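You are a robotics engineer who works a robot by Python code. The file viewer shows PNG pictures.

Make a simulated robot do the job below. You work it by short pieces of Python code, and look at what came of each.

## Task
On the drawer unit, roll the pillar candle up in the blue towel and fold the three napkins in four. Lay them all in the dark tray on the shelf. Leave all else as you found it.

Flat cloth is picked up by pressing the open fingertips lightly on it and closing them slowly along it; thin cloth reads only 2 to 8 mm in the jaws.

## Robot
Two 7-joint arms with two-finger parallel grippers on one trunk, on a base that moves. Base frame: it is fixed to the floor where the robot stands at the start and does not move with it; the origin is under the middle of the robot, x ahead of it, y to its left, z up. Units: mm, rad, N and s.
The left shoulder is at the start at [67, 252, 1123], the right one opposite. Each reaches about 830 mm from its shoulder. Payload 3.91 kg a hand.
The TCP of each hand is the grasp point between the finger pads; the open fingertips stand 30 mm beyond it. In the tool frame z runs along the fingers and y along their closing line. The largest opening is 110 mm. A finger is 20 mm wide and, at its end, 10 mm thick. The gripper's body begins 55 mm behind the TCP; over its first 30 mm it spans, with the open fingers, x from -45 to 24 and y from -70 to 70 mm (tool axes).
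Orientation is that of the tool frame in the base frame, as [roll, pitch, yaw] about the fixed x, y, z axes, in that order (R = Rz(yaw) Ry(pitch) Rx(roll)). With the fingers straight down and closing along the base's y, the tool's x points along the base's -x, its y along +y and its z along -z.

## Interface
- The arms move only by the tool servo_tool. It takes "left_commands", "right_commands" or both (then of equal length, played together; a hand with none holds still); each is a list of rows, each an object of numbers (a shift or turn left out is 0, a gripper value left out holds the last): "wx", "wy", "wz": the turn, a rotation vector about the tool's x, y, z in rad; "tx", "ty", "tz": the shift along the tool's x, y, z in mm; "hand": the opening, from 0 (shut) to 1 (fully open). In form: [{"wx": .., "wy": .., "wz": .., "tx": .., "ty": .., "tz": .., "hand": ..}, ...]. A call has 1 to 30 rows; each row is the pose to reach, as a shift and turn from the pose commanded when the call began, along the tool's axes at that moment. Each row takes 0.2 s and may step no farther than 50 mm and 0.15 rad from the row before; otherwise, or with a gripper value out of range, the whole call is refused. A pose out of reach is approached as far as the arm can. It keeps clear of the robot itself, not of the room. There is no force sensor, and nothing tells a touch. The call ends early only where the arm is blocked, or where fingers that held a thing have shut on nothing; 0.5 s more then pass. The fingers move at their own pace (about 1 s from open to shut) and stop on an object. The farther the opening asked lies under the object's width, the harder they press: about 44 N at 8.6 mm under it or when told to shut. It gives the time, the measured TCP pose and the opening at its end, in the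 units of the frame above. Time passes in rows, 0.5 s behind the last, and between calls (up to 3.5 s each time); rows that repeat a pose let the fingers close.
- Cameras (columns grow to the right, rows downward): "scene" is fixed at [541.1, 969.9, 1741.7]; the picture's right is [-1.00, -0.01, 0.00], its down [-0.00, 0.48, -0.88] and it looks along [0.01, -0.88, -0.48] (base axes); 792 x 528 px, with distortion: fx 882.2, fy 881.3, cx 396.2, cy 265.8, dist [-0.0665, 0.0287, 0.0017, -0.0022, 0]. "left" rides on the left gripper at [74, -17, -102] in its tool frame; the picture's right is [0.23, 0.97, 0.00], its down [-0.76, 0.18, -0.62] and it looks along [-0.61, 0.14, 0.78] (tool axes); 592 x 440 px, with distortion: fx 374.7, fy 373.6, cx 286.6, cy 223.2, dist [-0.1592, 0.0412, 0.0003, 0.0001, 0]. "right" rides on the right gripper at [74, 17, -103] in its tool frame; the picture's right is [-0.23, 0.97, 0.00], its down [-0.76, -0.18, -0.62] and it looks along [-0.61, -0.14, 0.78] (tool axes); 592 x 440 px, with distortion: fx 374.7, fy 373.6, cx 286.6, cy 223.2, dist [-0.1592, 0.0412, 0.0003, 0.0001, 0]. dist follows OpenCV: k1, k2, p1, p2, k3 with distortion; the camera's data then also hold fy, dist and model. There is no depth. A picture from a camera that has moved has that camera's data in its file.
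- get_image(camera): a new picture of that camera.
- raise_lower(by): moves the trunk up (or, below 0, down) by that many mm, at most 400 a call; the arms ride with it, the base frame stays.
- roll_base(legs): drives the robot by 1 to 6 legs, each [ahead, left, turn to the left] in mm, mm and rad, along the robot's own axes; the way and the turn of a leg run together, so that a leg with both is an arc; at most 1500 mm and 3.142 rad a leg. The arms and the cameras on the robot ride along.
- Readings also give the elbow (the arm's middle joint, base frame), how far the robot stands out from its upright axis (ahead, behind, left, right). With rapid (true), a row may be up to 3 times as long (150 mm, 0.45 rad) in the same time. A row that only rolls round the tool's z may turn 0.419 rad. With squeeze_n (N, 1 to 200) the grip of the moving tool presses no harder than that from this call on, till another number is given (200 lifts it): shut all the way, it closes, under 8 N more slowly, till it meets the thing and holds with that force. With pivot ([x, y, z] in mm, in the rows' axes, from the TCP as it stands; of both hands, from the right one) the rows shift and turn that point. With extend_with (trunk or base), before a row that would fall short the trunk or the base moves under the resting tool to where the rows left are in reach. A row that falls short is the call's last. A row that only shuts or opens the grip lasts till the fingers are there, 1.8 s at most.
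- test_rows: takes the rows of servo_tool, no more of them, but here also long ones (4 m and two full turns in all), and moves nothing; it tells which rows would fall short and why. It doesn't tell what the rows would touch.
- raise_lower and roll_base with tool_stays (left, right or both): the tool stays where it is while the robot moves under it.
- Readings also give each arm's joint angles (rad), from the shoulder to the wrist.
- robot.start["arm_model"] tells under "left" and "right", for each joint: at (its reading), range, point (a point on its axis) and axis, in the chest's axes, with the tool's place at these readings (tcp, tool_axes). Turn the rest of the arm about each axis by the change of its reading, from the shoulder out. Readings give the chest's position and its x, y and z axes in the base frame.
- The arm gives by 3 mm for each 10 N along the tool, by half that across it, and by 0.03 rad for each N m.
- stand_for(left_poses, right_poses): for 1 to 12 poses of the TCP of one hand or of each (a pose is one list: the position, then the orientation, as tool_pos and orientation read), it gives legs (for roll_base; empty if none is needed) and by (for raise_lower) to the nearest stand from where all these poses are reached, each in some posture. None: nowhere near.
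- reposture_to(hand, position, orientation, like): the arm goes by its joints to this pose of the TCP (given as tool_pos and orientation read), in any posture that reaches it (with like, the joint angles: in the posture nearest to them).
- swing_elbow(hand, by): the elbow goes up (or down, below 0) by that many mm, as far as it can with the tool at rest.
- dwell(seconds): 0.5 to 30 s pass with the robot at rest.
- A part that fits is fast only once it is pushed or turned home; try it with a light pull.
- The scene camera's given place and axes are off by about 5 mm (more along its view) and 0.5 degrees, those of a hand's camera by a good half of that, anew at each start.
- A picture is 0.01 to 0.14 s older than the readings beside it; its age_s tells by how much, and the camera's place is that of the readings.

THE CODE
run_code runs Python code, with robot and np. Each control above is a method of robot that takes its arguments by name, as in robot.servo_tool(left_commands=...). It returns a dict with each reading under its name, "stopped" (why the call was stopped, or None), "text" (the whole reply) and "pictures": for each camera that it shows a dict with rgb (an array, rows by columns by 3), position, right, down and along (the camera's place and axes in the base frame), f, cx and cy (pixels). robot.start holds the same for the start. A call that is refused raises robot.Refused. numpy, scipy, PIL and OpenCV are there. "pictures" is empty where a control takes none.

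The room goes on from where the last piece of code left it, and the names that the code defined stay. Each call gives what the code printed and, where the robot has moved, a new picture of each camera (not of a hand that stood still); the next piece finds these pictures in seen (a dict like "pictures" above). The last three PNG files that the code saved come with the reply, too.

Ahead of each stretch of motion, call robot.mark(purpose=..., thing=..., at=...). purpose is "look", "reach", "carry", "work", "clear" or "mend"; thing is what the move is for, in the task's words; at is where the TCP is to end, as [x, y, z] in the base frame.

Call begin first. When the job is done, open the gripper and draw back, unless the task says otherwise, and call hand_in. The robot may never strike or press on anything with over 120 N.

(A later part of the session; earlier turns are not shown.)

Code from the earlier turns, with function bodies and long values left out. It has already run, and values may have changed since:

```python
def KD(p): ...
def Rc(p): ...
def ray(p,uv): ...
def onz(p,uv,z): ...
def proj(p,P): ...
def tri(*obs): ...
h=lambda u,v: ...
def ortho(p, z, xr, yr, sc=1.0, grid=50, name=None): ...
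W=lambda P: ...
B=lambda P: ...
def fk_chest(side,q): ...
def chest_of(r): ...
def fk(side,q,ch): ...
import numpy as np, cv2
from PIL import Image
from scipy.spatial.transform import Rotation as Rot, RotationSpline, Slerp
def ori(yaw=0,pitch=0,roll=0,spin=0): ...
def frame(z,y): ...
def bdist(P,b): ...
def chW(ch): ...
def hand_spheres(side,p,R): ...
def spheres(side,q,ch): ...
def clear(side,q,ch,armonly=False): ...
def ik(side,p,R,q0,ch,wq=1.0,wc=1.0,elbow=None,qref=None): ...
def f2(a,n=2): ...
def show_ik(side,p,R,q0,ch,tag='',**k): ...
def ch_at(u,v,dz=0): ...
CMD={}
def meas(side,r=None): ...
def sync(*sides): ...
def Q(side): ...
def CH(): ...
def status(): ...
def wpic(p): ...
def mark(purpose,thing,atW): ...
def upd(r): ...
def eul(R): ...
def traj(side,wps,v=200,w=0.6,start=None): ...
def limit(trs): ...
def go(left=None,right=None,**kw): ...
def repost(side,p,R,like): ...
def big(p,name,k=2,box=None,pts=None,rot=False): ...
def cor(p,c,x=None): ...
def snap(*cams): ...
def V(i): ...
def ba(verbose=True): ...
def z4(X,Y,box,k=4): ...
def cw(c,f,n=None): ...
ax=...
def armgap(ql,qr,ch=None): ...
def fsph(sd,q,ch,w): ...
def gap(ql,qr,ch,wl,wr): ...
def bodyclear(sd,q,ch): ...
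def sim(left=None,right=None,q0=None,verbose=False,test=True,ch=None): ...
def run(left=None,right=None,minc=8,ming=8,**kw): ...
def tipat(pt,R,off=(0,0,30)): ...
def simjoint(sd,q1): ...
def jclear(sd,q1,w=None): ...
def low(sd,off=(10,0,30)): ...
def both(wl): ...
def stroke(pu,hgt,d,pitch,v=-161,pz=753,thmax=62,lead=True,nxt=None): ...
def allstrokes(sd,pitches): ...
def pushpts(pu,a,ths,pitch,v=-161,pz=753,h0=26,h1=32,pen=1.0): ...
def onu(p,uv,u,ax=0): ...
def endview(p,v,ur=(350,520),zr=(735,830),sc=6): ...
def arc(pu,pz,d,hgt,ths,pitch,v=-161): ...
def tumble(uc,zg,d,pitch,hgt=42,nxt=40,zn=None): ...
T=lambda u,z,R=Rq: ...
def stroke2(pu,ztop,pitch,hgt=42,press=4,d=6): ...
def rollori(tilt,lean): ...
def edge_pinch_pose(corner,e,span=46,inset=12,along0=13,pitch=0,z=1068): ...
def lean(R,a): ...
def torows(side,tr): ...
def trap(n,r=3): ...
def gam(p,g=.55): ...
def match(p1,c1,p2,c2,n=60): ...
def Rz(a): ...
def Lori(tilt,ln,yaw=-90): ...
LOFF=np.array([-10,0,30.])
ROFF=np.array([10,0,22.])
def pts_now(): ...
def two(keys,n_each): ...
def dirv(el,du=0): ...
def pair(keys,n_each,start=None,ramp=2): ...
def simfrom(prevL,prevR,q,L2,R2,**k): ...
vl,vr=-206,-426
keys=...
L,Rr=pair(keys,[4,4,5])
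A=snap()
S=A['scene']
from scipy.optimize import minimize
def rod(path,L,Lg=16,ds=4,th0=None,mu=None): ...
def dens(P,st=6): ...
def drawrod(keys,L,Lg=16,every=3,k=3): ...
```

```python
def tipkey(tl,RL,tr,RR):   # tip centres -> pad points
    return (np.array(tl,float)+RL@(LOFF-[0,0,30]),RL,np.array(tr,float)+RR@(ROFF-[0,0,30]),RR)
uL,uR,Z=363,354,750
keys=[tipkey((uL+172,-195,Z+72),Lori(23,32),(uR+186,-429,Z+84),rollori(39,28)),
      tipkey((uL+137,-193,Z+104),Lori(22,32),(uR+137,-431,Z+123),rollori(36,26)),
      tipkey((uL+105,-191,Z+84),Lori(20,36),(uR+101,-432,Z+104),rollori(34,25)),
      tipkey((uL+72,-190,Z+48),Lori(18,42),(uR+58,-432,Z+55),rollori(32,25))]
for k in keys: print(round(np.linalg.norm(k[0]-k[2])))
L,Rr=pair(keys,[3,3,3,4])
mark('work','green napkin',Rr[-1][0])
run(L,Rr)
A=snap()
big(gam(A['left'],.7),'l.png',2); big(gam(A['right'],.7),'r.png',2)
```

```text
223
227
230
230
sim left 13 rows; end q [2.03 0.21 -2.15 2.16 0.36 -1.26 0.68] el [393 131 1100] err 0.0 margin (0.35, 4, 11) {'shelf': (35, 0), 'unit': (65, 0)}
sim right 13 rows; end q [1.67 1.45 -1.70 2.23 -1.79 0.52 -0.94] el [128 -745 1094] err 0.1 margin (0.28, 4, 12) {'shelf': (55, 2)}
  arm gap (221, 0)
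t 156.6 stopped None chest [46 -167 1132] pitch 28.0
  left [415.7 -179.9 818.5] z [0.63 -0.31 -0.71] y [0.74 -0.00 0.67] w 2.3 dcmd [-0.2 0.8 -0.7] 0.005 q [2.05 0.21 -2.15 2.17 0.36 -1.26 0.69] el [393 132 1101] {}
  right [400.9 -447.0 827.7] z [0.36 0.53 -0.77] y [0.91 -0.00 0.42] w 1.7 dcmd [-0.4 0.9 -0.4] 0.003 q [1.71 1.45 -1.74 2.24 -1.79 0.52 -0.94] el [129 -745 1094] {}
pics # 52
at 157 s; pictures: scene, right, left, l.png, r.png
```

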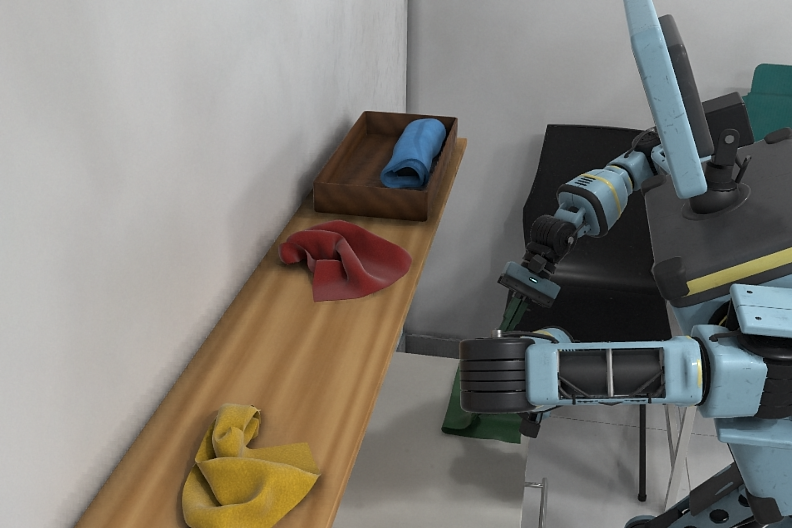

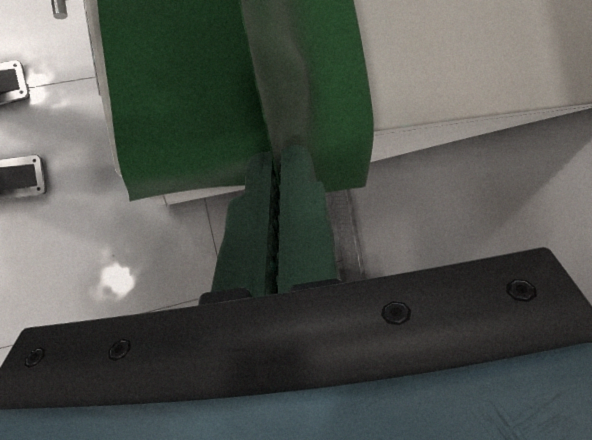

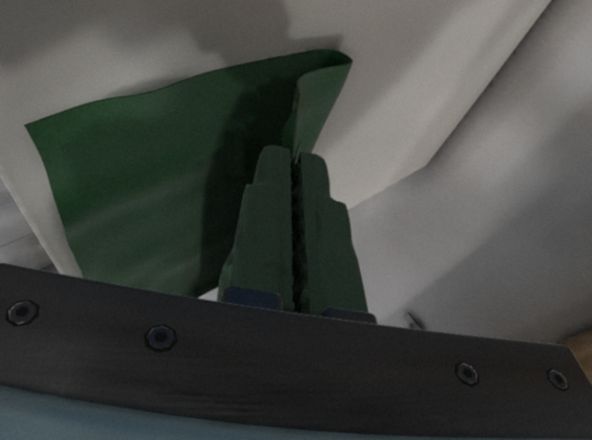

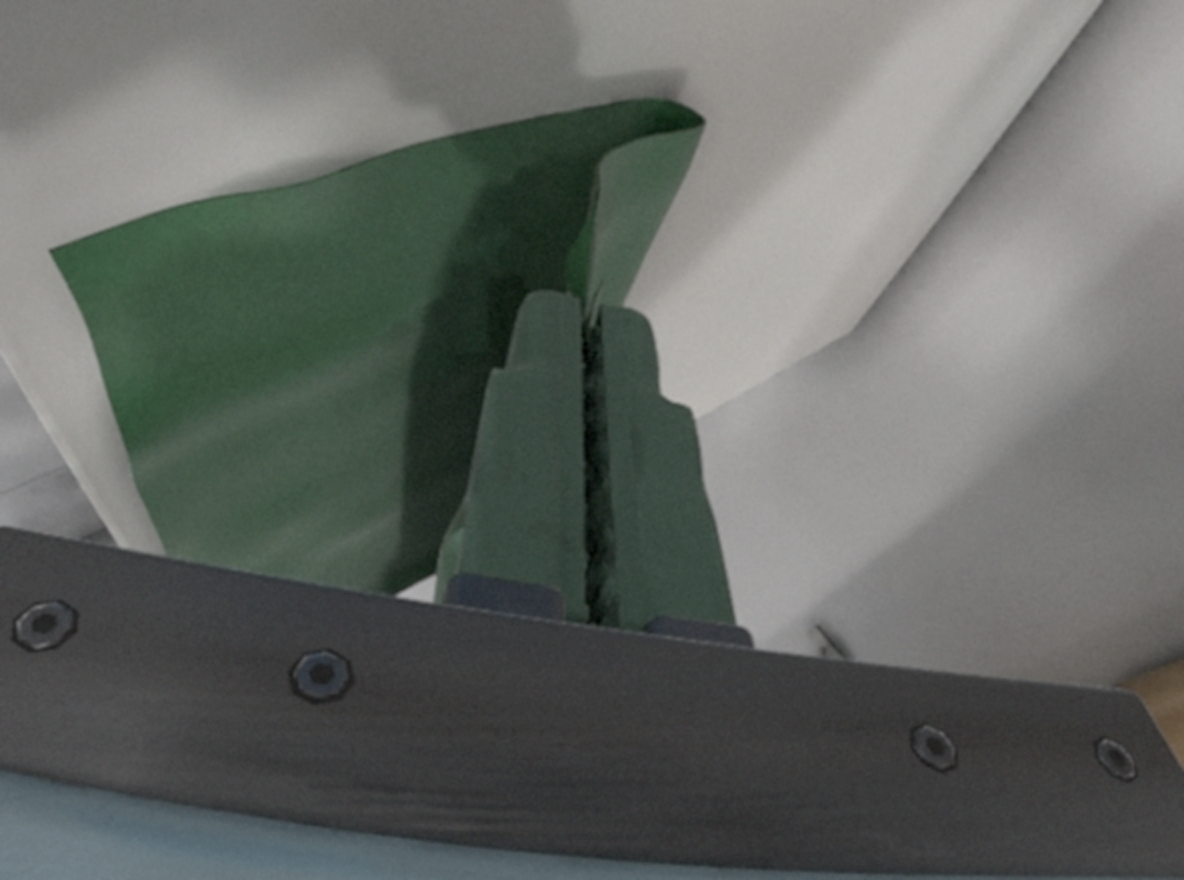

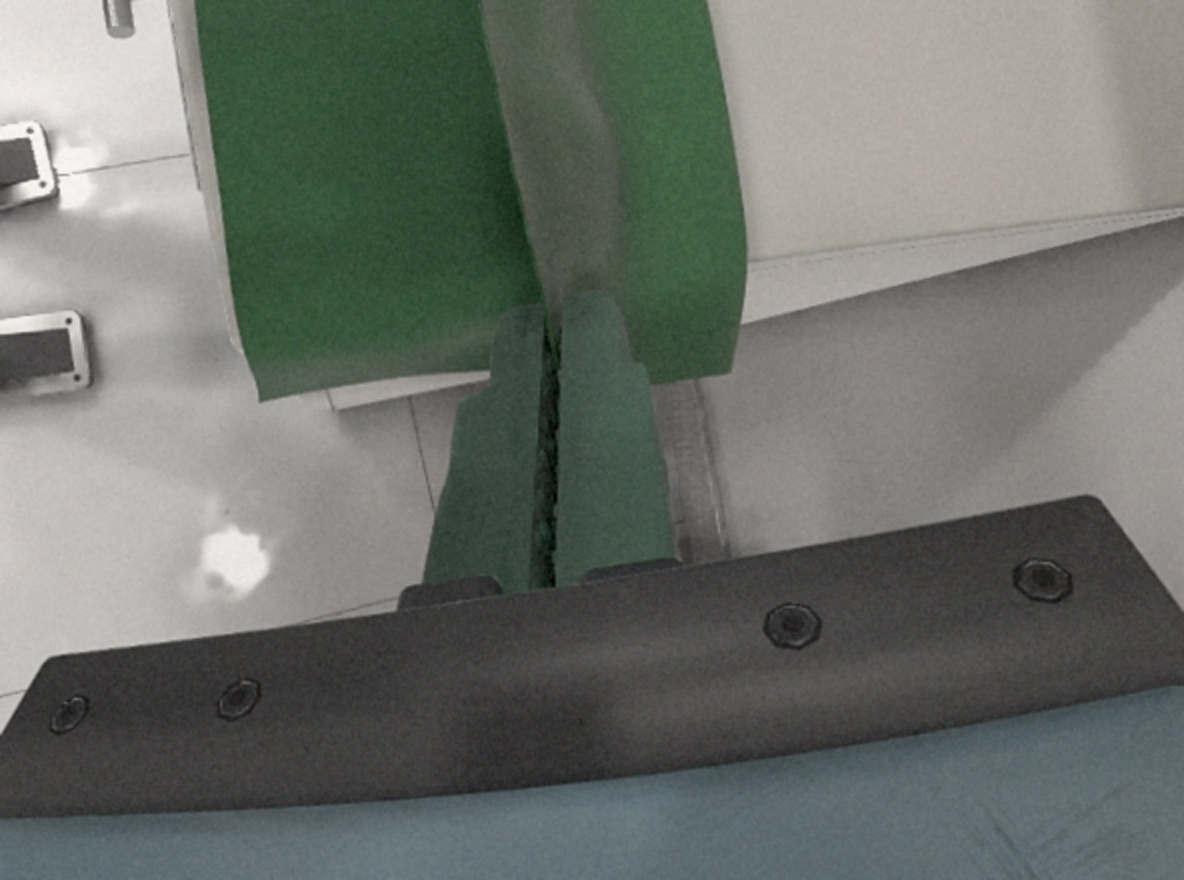

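```python
S=A['scene']
print('left corner',f2(onz(A['left'],h(50,250),751),0),f2(onz(S,(520,443),750.5),0),'fold',f2(onz(A['left'],h(660,99),752),0),f2(tri((A['left'],h(705,121)),(S,(442.5,430)))[0],0))
print('right corner',f2(onz(A['right'],h(259,401),742),0),'hem',f2(onz(A['right'],h(228,260),751),0),f2(onz(A['right'],h(197,0),751),0),'table front',f2(onz(A['right'],h(215,260),749.5),0))
print('fold',f2(onz(A['right'],h(731,373),745),0),f2(onz(A['right'],h(746,270),755),0),f2(onz(A['right'],h(708,0),757),0))
print('side',f2(onz(A['right'],h(400,381),742),0),f2(onz(A['right'],h(760,258),749.5),0))
```

```text
left corner [357 -172 751] [363 -170 750] fold [490 -177 752] [500 -178 757]
right corner [346 -430 742] hem [346 -394 751] [350 -325 751] table front [343 -393 750]
fold [481 -449 745] [487 -419 755] [492 -337 757]
side [383 -432 742] [496 -416 750]
at 157 s; pictures: none, as the robot has not moved
```

```python
RLe,RRe=Lori(18,48),rollori(32,27)
keys=[tipkey((415,-186,783),Lori(18,45),(389,-428,785),rollori(32,26)),
      tipkey((399,-184,765),RLe,(369,-425,761),RRe)]
L,Rr=pair(keys,[2,3],ramp=1)
pl,pr=L[-1][0],Rr[-1][0]
L+=[(pl+[0,0,6],RLe,.15),(pl+[0,0,12],RLe,.3),(pl+[-3,0,13],RLe,.32)]
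Rr+=[(pr+[0,0,4],RRe,.15),(pr+[0,0,8],RRe,.3),(pr+[-3,0,9],RRe,.32)]
L+=traj('left',[(pl+[-30,4,25],RLe,.32,3),(pl+[-45,45,95],Lori(18,35),.32,4)],start=L[-1])
Rr+=traj('right',[(pr+[-15,-18,32],RRe,.32,3),(pr+[0,-75,70],rollori(45,27),.4,4)],start=Rr[-1])
run(L,Rr)
A=snap()
big(gam(A['scene'],.7),'s.png',4,(400,300,620,480)); big(gam(A['left'],.7),'l.png',2); big(gam(A['right'],.7),'r.png',2)
```

```text
sim left 15 rows; end q [2.11 0.34 -2.04 2.50 0.56 -1.41 0.70] el [386 171 1125] err 10.7 margin (0.01, 4, 14) {'shelf': (78, 1), 'unit': (49, 4), 'body': (45, 14)}
sim right 15 rows; end q [1.77 1.71 -1.83 2.14 -0.82 0.58 -2.02] el [45 -752 1120] err 0.4 margin (0.15, 4, 10) {}
  arm gap (221, 6)
left hand would fall short: row 15 (row 15: joint 4 at its end (1 is at the shoulder); short by 15.0 mm and 0.035 rad; the last pose is in reach with the trunk moved by 50.0 mm; with extend_with the robot looks for a place from which the rows are in reach)
Traceback (most recent call last):
  File "code105", line 10, in <module>
    run(L,Rr)
    ~~~^^^^^^
RuntimeError: not run: check failed
at 157 s; pictures: scene
```

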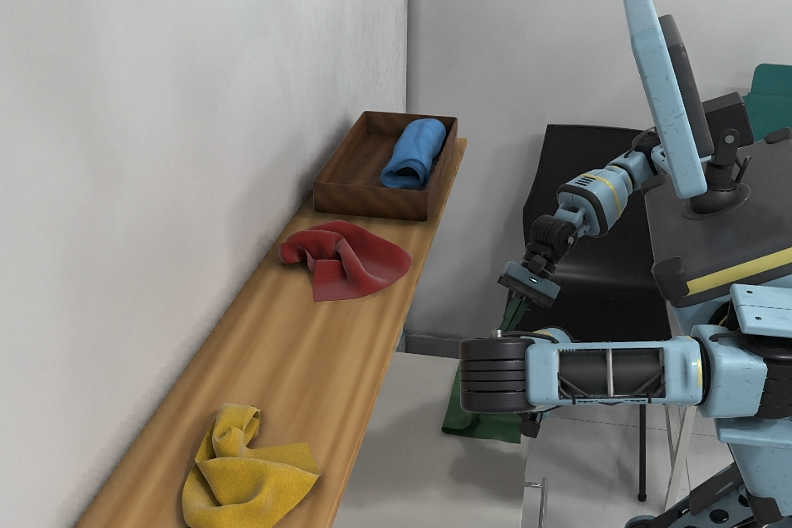

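```python
L=L[:8]
L+=traj('left',[(pl+[-30,4,25],Lori(18,44),.32,3),(pl+[-15,30,80],Lori(18,15),.32,5)],start=L[-1])
run(L,Rr)
A=snap()
big(gam(A['scene'],.7),'s.png',4,(400,300,620,480)); big(gam(A['left'],.7),'l.png',2); big(gam(A['right'],.7),'r.png',2)
```

```text
sim left 16 rows; end q [2.17 0.42 -1.98 2.30 1.00 -1.04 0.45] el [378 197 1146] err 0.1 margin (0.17, 4, 13) {'shelf': (78, 1), 'unit': (49, 4), 'body': (71, 10)}
sim right 16 rows; end q [1.77 1.71 -1.83 2.14 -0.81 0.58 -2.03] el [45 -752 1120] err 0.4 margin (0.15, 4, 10) {}
  arm gap (221, 6)
t 160.5 stopped None chest [46 -166 1132] pitch 28.0
  left [363.2 -144.2 863.4] z [0.24 -0.31 -0.92] y [0.97 0.00 0.26] w 34.6 dcmd [0.4 0.5 -0.7] 0.004 q [2.18 0.42 -2.00 2.30 1.00 -1.02 0.45] el [377 197 1149] {}
  right [357.5 -515.5 853.7] z [0.32 0.71 -0.63] y [0.89 0.00 0.45] w 43.9 dcmd [0.1 0.4 0.0] 0.002 q [1.69 1.71 -1.75 2.14 -0.80 0.57 -2.04] el [47 -752 1123] {}
pics # 53
at 160 s; pictures: scene, right, left, s.png, l.png, r.png
```

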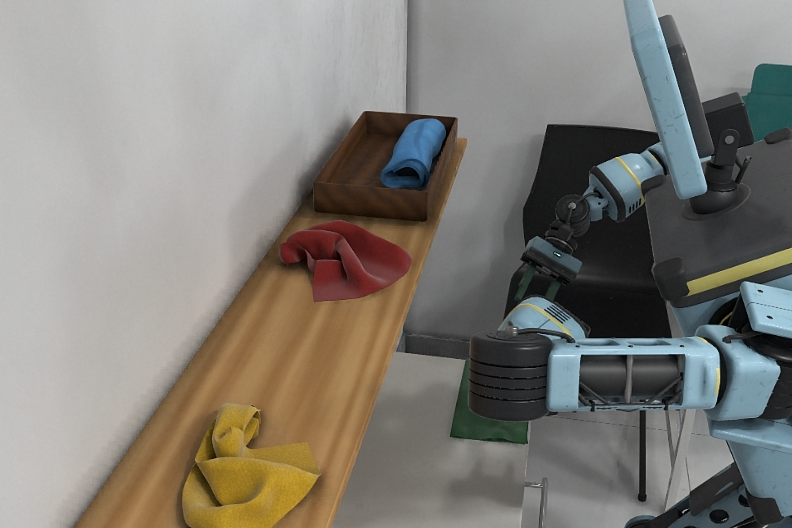

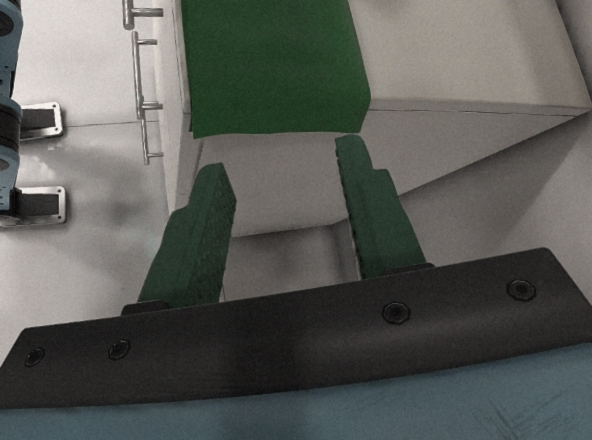

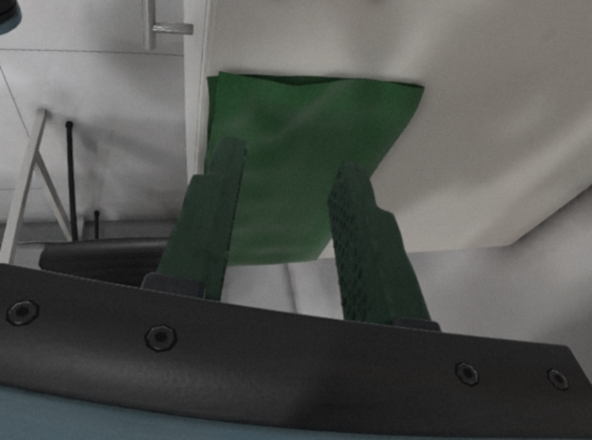

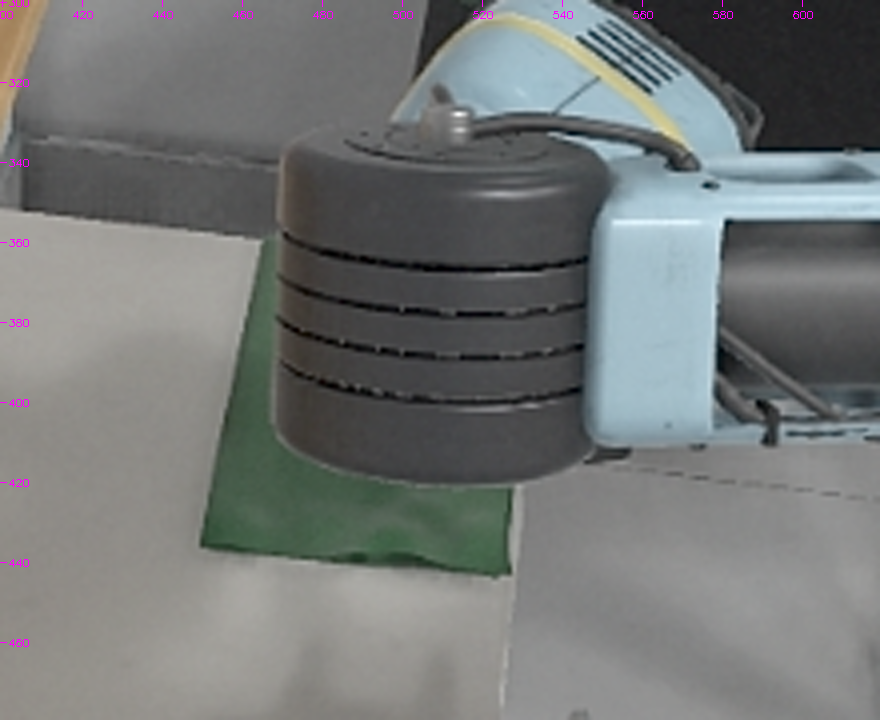

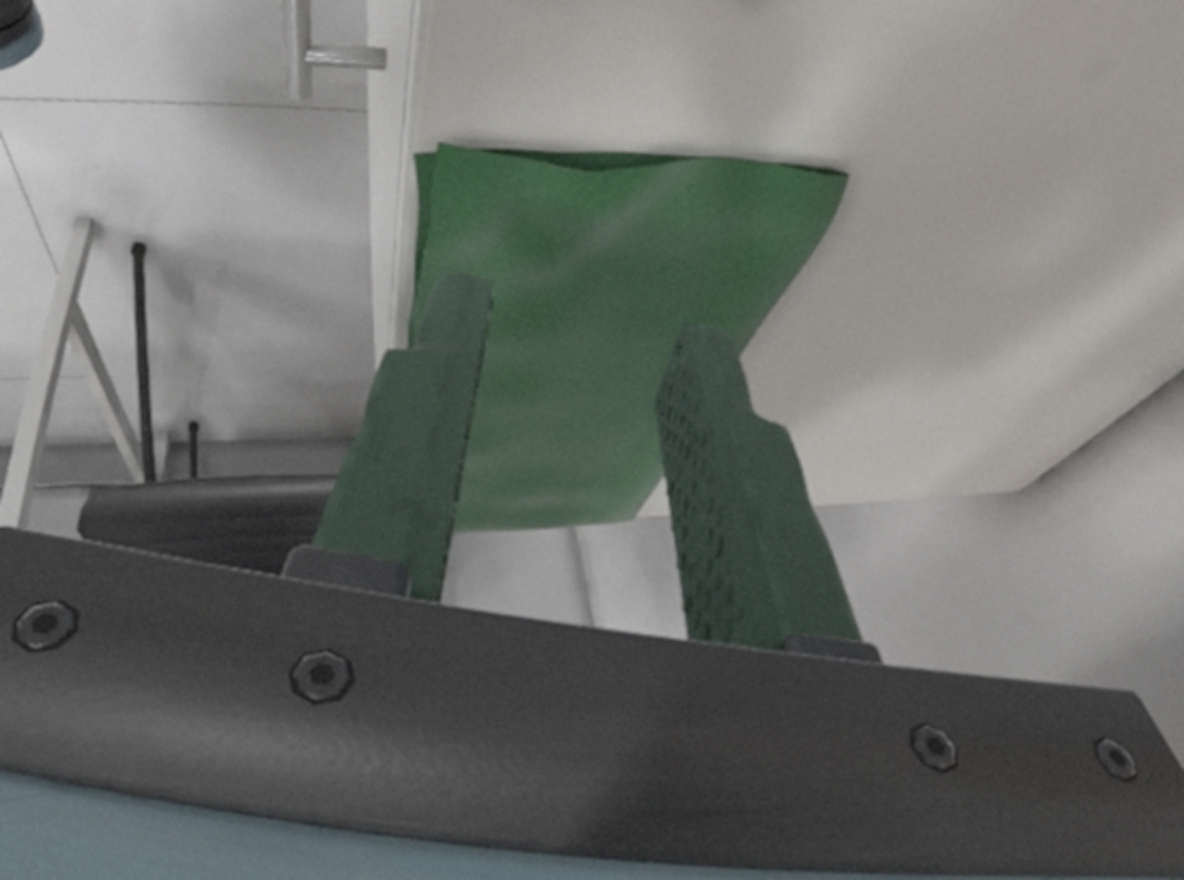

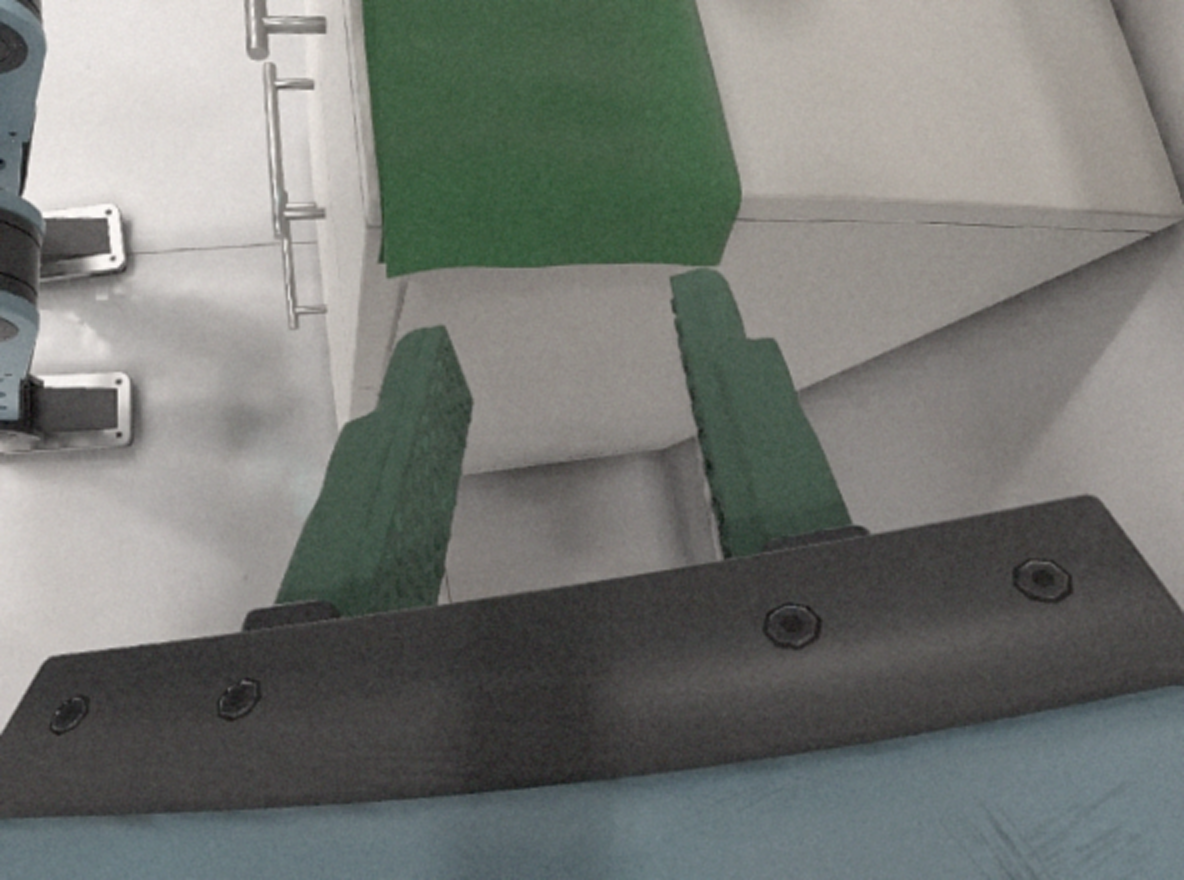

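```python
S=A['scene']; Lc=A['left']; Rc_=A['right']
print('left end',[f2(onz(Lc,h(*u),751.5),0) for u in [(415,154),(439,143),(600,160),(847,174)]],'scene',[f2(onz(S,u,751.5),0) for u in [(527,443),(449.5,436)]])
print('table edge',[f2(onz(Rc_,h(*u),749.5),0) for u in [(365,208),(745,198),(1000,205)]])
for z in (735,740,745): print(z,[f2(onz(Rc_,h(*u),z),0) for u in [(387,277),(450,268),(550,265),(720,264)]])
P52=V(52); print('tri bottom corner',tri((P52['right'],h(259,401)),(Rc_,h(380,263)))[:2])
print('tri fold end',tri((P52['right'],h(731,373)),(Rc_,h(720,264)))[:2])
big(gam(Rc_,.6),'r.png',5,(170,70,400,160))
def Rx(a): return Rot.from_euler('x',a,degrees=True).as_matrix()
def side(az,phi): return Rx(-phi)@Rz(az-90)@Rx(90)@ori(0)     # phi 0: fingers level toward +v; 90: down
for az in (55,70,90):
    q=Q('right')
    for nm,tip,phi in (('grasp',(415,-420,748),0),('drag',(415,-505,850),55),('apex',(415,-437,870),90),('end',(415,-325,763),115)):
        R=side(az,phi); q=show_ik('right',tipat(tip,R),R,q,CH(),tag=f'{az} {nm}',wq=20,wc=0)
```

```text
left end ['[344 -175 752]', '[350 -171 752]', '[396 -174 752]', '[478 -170 752]'] scene ['[351 -171 751]', '[485 -165 752]']
table edge ['[339 -422 750]', '[478 -420 750]', '[618 -420 750]']
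735 ['[345 -440 735]', '[367 -438 735]', '[402 -439 735]', '[471 -441 735]']
740 ['[344 -442 740]', '[365 -440 740]', '[400 -441 740]', '[467 -443 740]']
745 ['[344 -444 745]', '[364 -443 745]', '[399 -443 745]', '[464 -445 745]']
tri bottom corner (array([ 344.3, -429.3,  721.4]), [0.5, 0.5])
tri fold end (array([ 468.9, -447.3,  751.7]), [7.6, 7.6])
55 grasp right [1.44 1.15 -2.11 1.68 -2.20 -1.00 -1.59] err 0.4 0.002 elbow [185 -711 1017] {'shelf': 276, 'unit': 68, 'wall': 404, 'tray': 303}
55 drag right [1.60 1.71 -1.62 2.29 -1.79 0.33 -2.36] err 0.7 0.003 elbow [49 -752 1128] {'shelf': 166, 'unit': 195, 'wall': 404, 'tray': 193}
55 apex right [1.76 1.24 -1.57 2.50 -2.43 1.33 -1.77] err 18.9 0.026 elbow [195 -723 1082] {'shelf': 149, 'unit': 174, 'wall': 383, 'tray': 176}
55 end right [1.65 0.48 -1.88 2.21 -2.69 1.94 -1.51] err 0.2 0.001 elbow [343 -546 990] {'shelf': 136, 'unit': 43, 'wall': 387, 'tray': 160}
70 grasp right [1.62 1.05 -2.30 1.50 -2.43 -1.15 -1.34] err 0.5 0.002 elbow [223 -696 1026] {'shelf': 234, 'unit': 83, 'wall': 377, 'tray': 261}
70 drag right [2.01 1.62 -1.87 2.15 -1.32 0.69 -2.73] err 0.7 0.003 elbow [76 -752 1113] {'shelf': 140, 'unit': 211, 'wall': 377, 'tray': 165}
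70 apex right [2.12 1.19 -1.82 2.43 -2.04 1.33 -1.83] err 0.3 0.001 elbow [216 -716 1125] {'shelf': 136, 'unit': 196, 'wall': 377, 'tray': 161}
70 end right [1.89 0.41 -1.98 2.10 -2.22 1.74 -1.42] err 0.2 0.001 elbow [374 -526 1057] {'shelf': 96, 'unit': 56, 'wall': 356, 'tray': 116}
90 grasp right [0.60 0.19 0.44 1.44 -1.45 2.00 -2.99] err 36.9 0.114 elbow [127 -494 803] {'shelf': 220, 'unit': 86, 'wall': 345, 'tray': 246}
90 drag right [0.70 0.68 0.19 1.90 -1.72 2.00 -2.72] err 0.1 0.000 elbow [146 -632 879] {'shelf': 79, 'unit': 222, 'wall': 337, 'tray': 101}
90 apex right [1.24 0.87 -0.68 2.17 -1.89 2.00 -2.14] err 0.3 0.001 elbow [238 -660 971] {'shelf': 79, 'unit': 206, 'wall': 337, 'tray': 96}
90 end right [1.57 0.44 -1.50 1.87 -2.10 2.00 -1.74] err 0.2 0.001 elbow [343 -532 977] {'shelf': 90, 'unit': 65, 'wall': 325, 'tray': 119}
at 160 s; pictures: r.png
```

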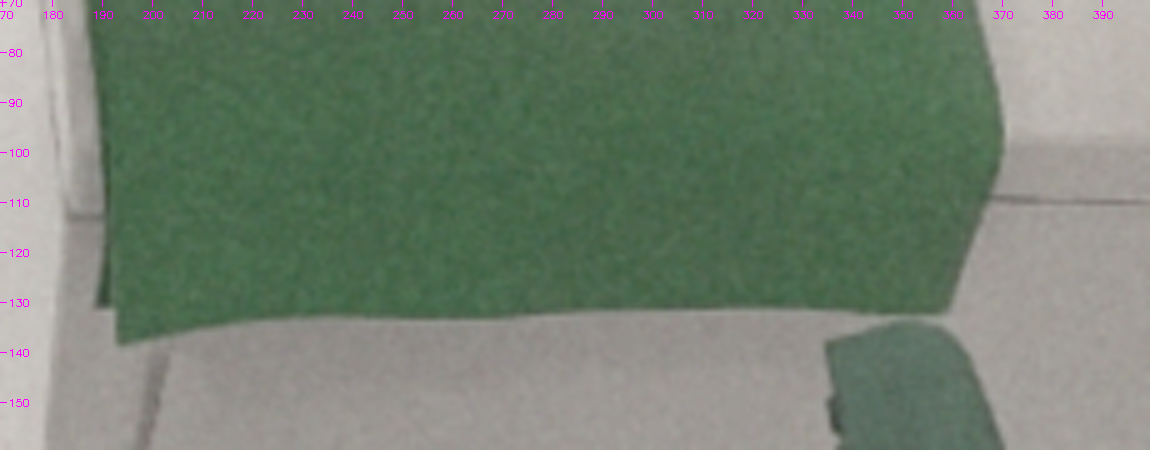

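```python
def foldpath(az,flip,ph0=0,azend=None):
    F=Rz(180) if flip else np.eye(3); azend=azend or az
    K=[((400,-480,765),side(az,ph0+10),.5,7),((410,-424,742),side(az,ph0),.5,4),((410,-470,800),side(az,30),0,4),((410,-505,850),side(az,55),0,4),((410,-437,870),side(azend,88),0,5),((410,-325,763),side(azend,112),0,6)]
    return traj('right',[(tipat(p,R@F),R@F,hh,n) for p,R,hh,n in K])
for az,flip in ((70,0),(60,0),(70,1),(80,1),(60,1)):
    print('az',az,'flip',flip); o=sim(right=foldpath(az,flip,azend=max(az,70)))
```

```text
az 70 flip 0
sim right 37 rows; end q [2.12 0.32 -2.21 2.14 -2.11 1.49 -1.25] el [388 -501 1123] err 162.7 margin (0.01, 7, 4) {'unit': (61, 36)}
  arm gap (33, 36)
right hand would fall short: row 5, 6, 7, 8, 9, 10, 11, 12, 13, 14, 15, 16, 17, 18, 19, 20 (row 5: joint 3, 7 at its end (1 is at the shoulder); short by 7.0 mm and 0.07 rad; another posture of the arm reaches the last pose; with extend_with the robot looks for a place from which the rows are in reach)
az 60 flip 0
sim right 37 rows; end q [2.10 0.33 -2.20 2.14 -2.11 1.51 -1.26] el [387 -503 1119] err 156.9 margin (0.01, 7, 4) {'unit': (61, 36)}
  arm gap (33, 36)
right hand would fall short: row 5, 6, 7, 8, 9, 10, 11, 12, 13, 14, 15, 16, 17, 18, 19 (row 5: joint 3, 7 at its end (1 is at the shoulder); short by 6.0 mm and 0.052 rad; another posture of the arm reaches the last pose; with extend_with the robot looks for a place from which the rows are in reach)
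az 70 flip 1
sim right 44 rows; end q [1.82 0.47 -1.90 2.14 -2.28 1.77 1.69] el [362 -543 1038] err 0.3 margin (0.07, 4, 38) {'unit': (54, 43)}
  arm gap (33, 43)
az 80 flip 1
sim right 44 rows; end q [1.94 0.43 -1.96 2.04 -2.01 1.63 1.66] el [374 -532 1074] err 0.1 margin (0.19, 4, 37) {'shelf': (65, 37), 'unit': (64, 43)}
  arm gap (32, 43)
az 60 flip 1
sim right 44 rows; end q [1.69 0.50 -1.77 2.14 -2.36 1.86 1.61] el [348 -552 1007] err 0.8 margin (0.07, 4, 38) {'unit': (54, 43)}
  arm gap (33, 43)
at 160 s; pictures: scene
```

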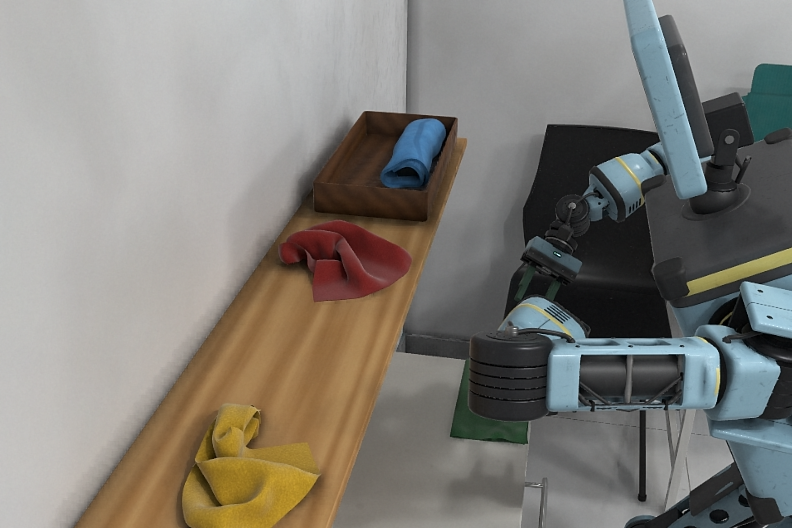

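```python
FL=Rz(180)
def sideF(az,phi): return side(az,phi)@FL
R0=sideF(75,0)
Rm=Slerp([0,1],Rot.from_matrix([CMD['right'][1],R0]))(.55).as_matrix()
Rr=traj('right',[(tipat((385,-490,785),Rm),Rm,.55,8),(tipat((402,-462,740),R0),R0,.58,7)])
L=traj('left',[((385,-110,980),Lori(10,8,-85),.4,7),((425,-60,1130),Lori(0,10,-70),.43,8)])
mark('reach','green napkin',tipat((412,-424,742),R0))
run(L,Rr)
A=snap()
big(gam(A['scene'],.7),'s.png',4,(400,280,620,480)); big(gam(A['left'],.7),'l.png',2); big(gam(A['right'],.7),'r.png',2)
```

```text
sim left 23 rows; end q [2.70 0.55 -1.69 1.95 1.98 -1.55 0.15] el [306 236 1297] err 0.0 margin (0.21, 4, 2) {'body': (51, 20)}
sim right 23 rows; end q [1.34 1.12 -1.90 1.34 0.38 1.25 -1.10] el [187 -705 1003] err 0.0 margin (0.4, 4, 0) {}
  arm gap (331, 0)
t 165.5 stopped None chest [46 -166 1131] pitch 28.1
  left [425.2 -59.8 1129.6] z [0.17 -0.01 -0.99] y [0.93 0.34 0.16] w 46.9 dcmd [0.2 0.2 -0.4] 0.008 q [2.67 0.56 -1.66 1.95 1.97 -1.56 0.15] el [308 238 1291] {}
  right [393.9 -490.0 739.9] z [0.26 0.97 0.00] y [-0.01 0.00 -1.00] w 61.7 dcmd [-0.3 0.9 -0.1] 0.007 q [1.40 1.11 -1.98 1.34 0.42 1.26 -1.13] el [193 -704 1006] {}
pics # 54
at 165 s; pictures: scene, right, left, s.png, l.png, r.png
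```

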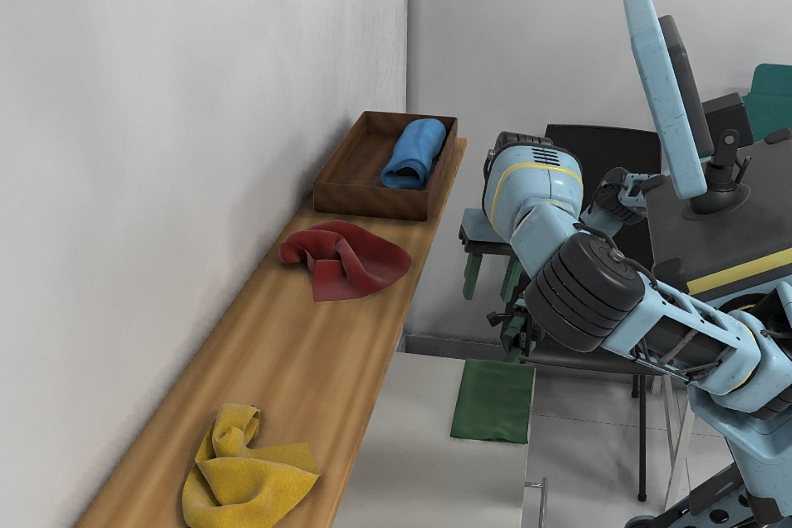

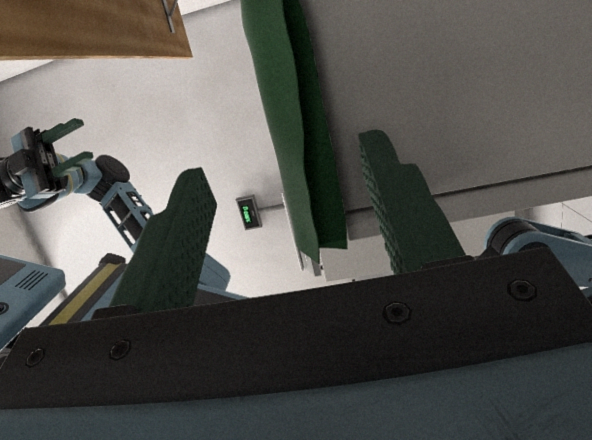

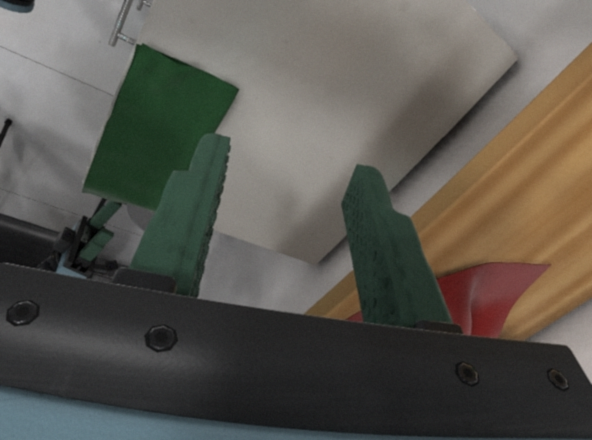

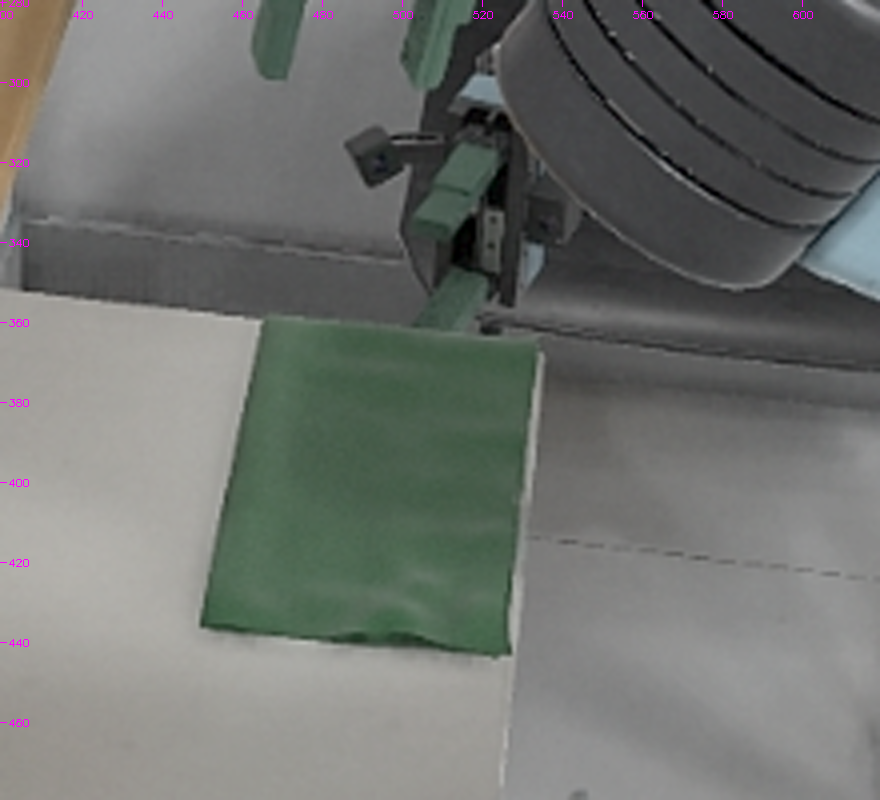

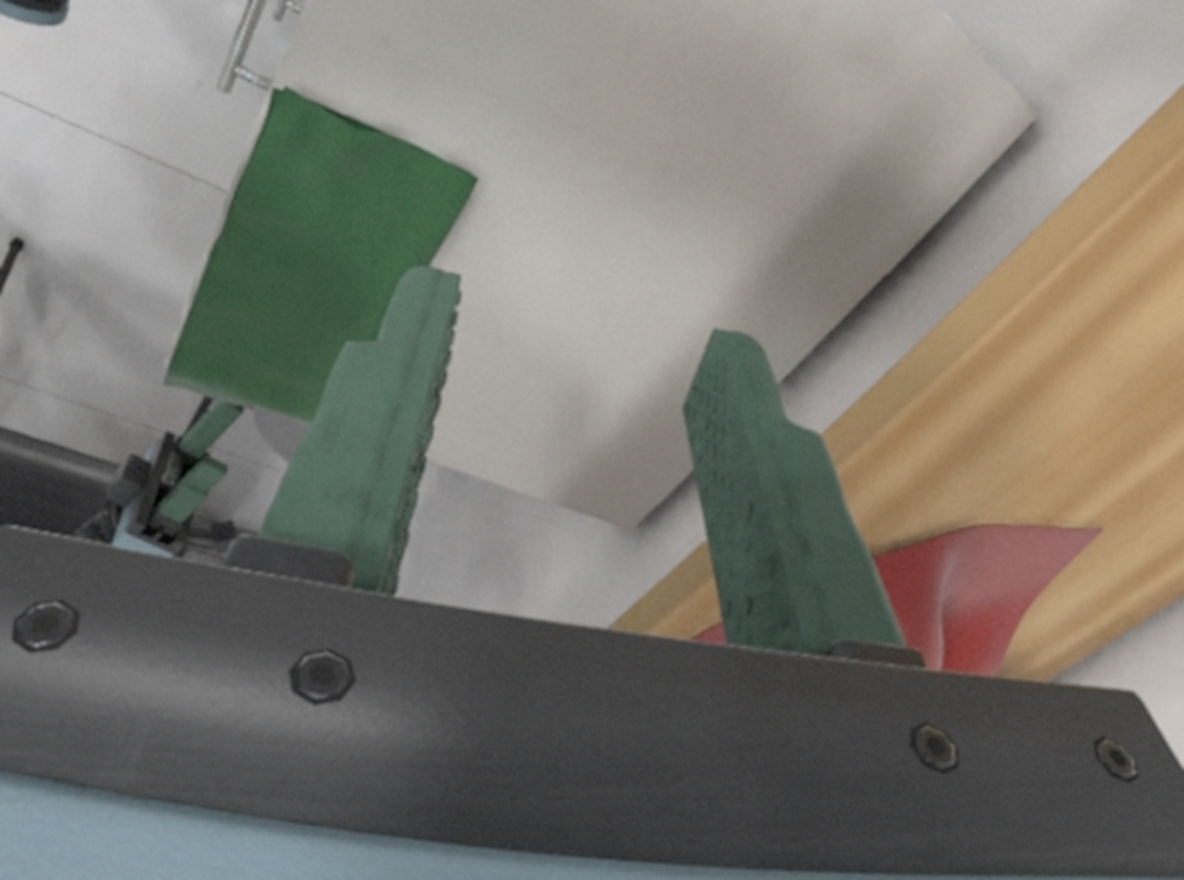

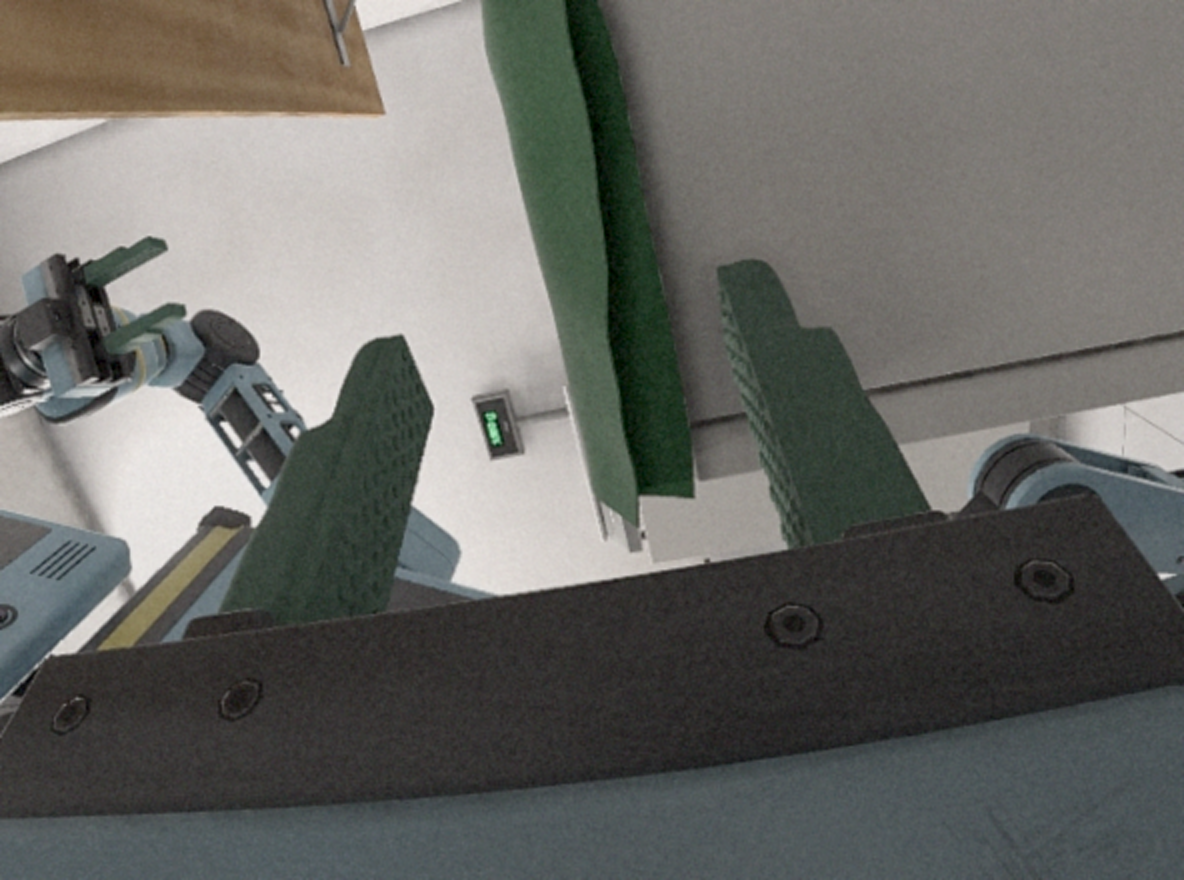

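```python
P53=V(53)['right']; Rn=A['right']
print('top corner',tri((P53,h(387,277)),(Rn,h(637,525)))[:2])
print('bottom corner',tri((P53,h(380,263)),(Rn,h(694,497)))[:2])
print('top edge'); match(Rn,[h(609,340),h(605,250),h(592,140),h(567,10)],P53,[h(387,277),h(450,268),h(550,265),h(650,263),h(720,264)])
for v in (-428,-432): print('bottom edge',v,[f2(onu(Rn,h(*u),v,1),0) for u in [(683,400),(662,290),(635,150),(598,0)]])
print('top silhouette',[f2(onu(Rn,h(*u),-423,1),0) for u in [(570,385),(540,270),(510,150),(483,20)]])
big(gam(Rn,.6),'r.png',5,(240,120,440,300)); big(gam(P53,.6),'l.png',8,(160,80,240,180))
```

```text
top corner (array([ 344.5, -440.8,  735.3]), [0.6, 0.6])
bottom corner (array([ 344. , -429.5,  719.9]), [1.0, 1.0])
top edge
(304.25, 169.75) [261 133] [392 -438 732] [0.3 0.3]
(302.25, 124.75) [286 132] [413 -437 729] [0.2 0.2]
(295.75, 69.75) [315 131] [437 -436 726] [0.1 0.1]
(283.25, 4.75) [346 132] [464 -437 725] [0.1 0.1]
bottom edge -428 ['[370 -428 718]', '[399 -428 718]', '[432 -428 717]', '[466 -428 718]']
bottom edge -432 ['[372 -432 718]', '[400 -432 718]', '[432 -432 717]', '[465 -432 718]']
top silhouette ['[378 -423 746]', '[409 -423 746]', '[439 -423 746]', '[469 -423 745]']
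at 165 s; pictures: r.png, l.png
```

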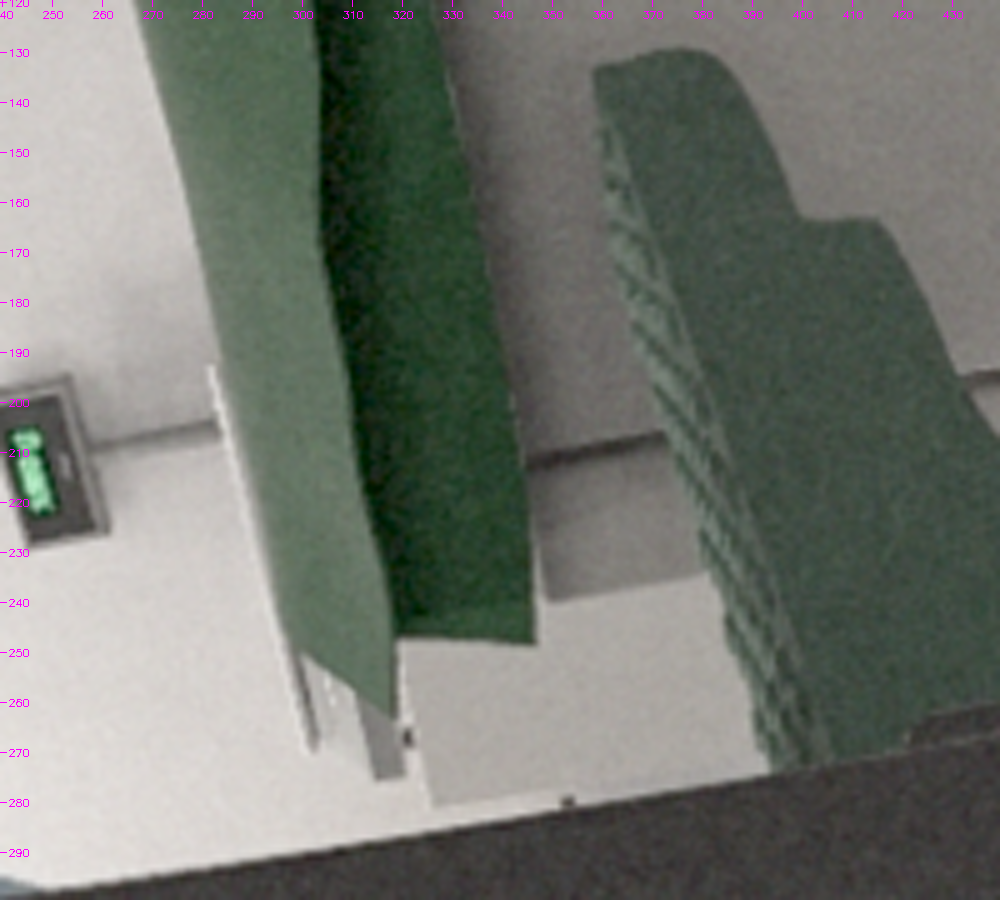

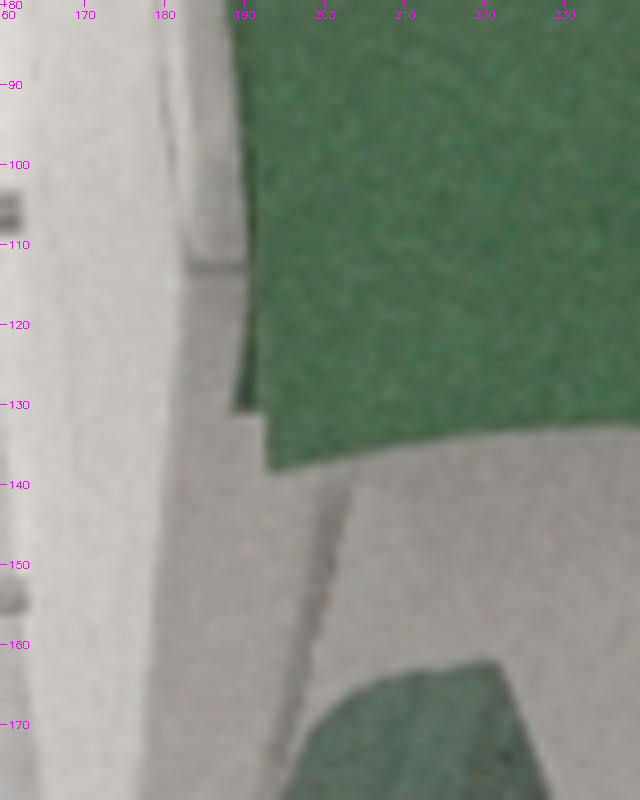

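```python
K=[((412,-426,740),62,3),((412,-428,742),52,1),((412,-436,745),42,2),((412,-443,748),28,2),((412,-427,749),19,3),((412,-427,747),0,2)]
Rr=traj('right',[(tipat(p,R0),R0,w/110,n) for p,w,n in K]); Rr.append(Rr[-1])
run(right=Rr,minc=-5)
A=snap()
big(gam(A['scene'],.7),'s.png',4,(400,280,620,480)); big(gam(A['left'],.7),'l.png',4,(20,20,280,290)); big(gam(A['right'],.6),'r.png',3,(150,0,450,300))
```

```text
sim right 14 rows; end q [1.42 1.09 -1.97 1.43 0.44 1.15 -1.14] el [200 -701 1007] err 0.0 margin (0.59, 3, 0) {}
  arm gap (415, 2)
t 169.0 stopped None chest [46 -166 1131] pitch 28.1
  left [425.3 -59.8 1129.6] z [0.17 -0.01 -0.99] y [0.93 0.34 0.16] w 46.9 dcmd [0.3 0.2 -0.4] 0.008 q [2.67 0.56 -1.66 1.95 1.97 -1.56 0.15] el [308 237 1291] {}
  right [404.0 -455.5 747.2] z [0.26 0.97 0.00] y [-0.00 0.00 -1.00] w 1.7 dcmd [-0.3 0.5 0.2] 0.003 q [1.40 1.10 -1.94 1.43 0.42 1.15 -1.13] el [197 -702 1005] {}
pics # 55
at 169 s; pictures: scene, right, s.png, l.png, r.png
```

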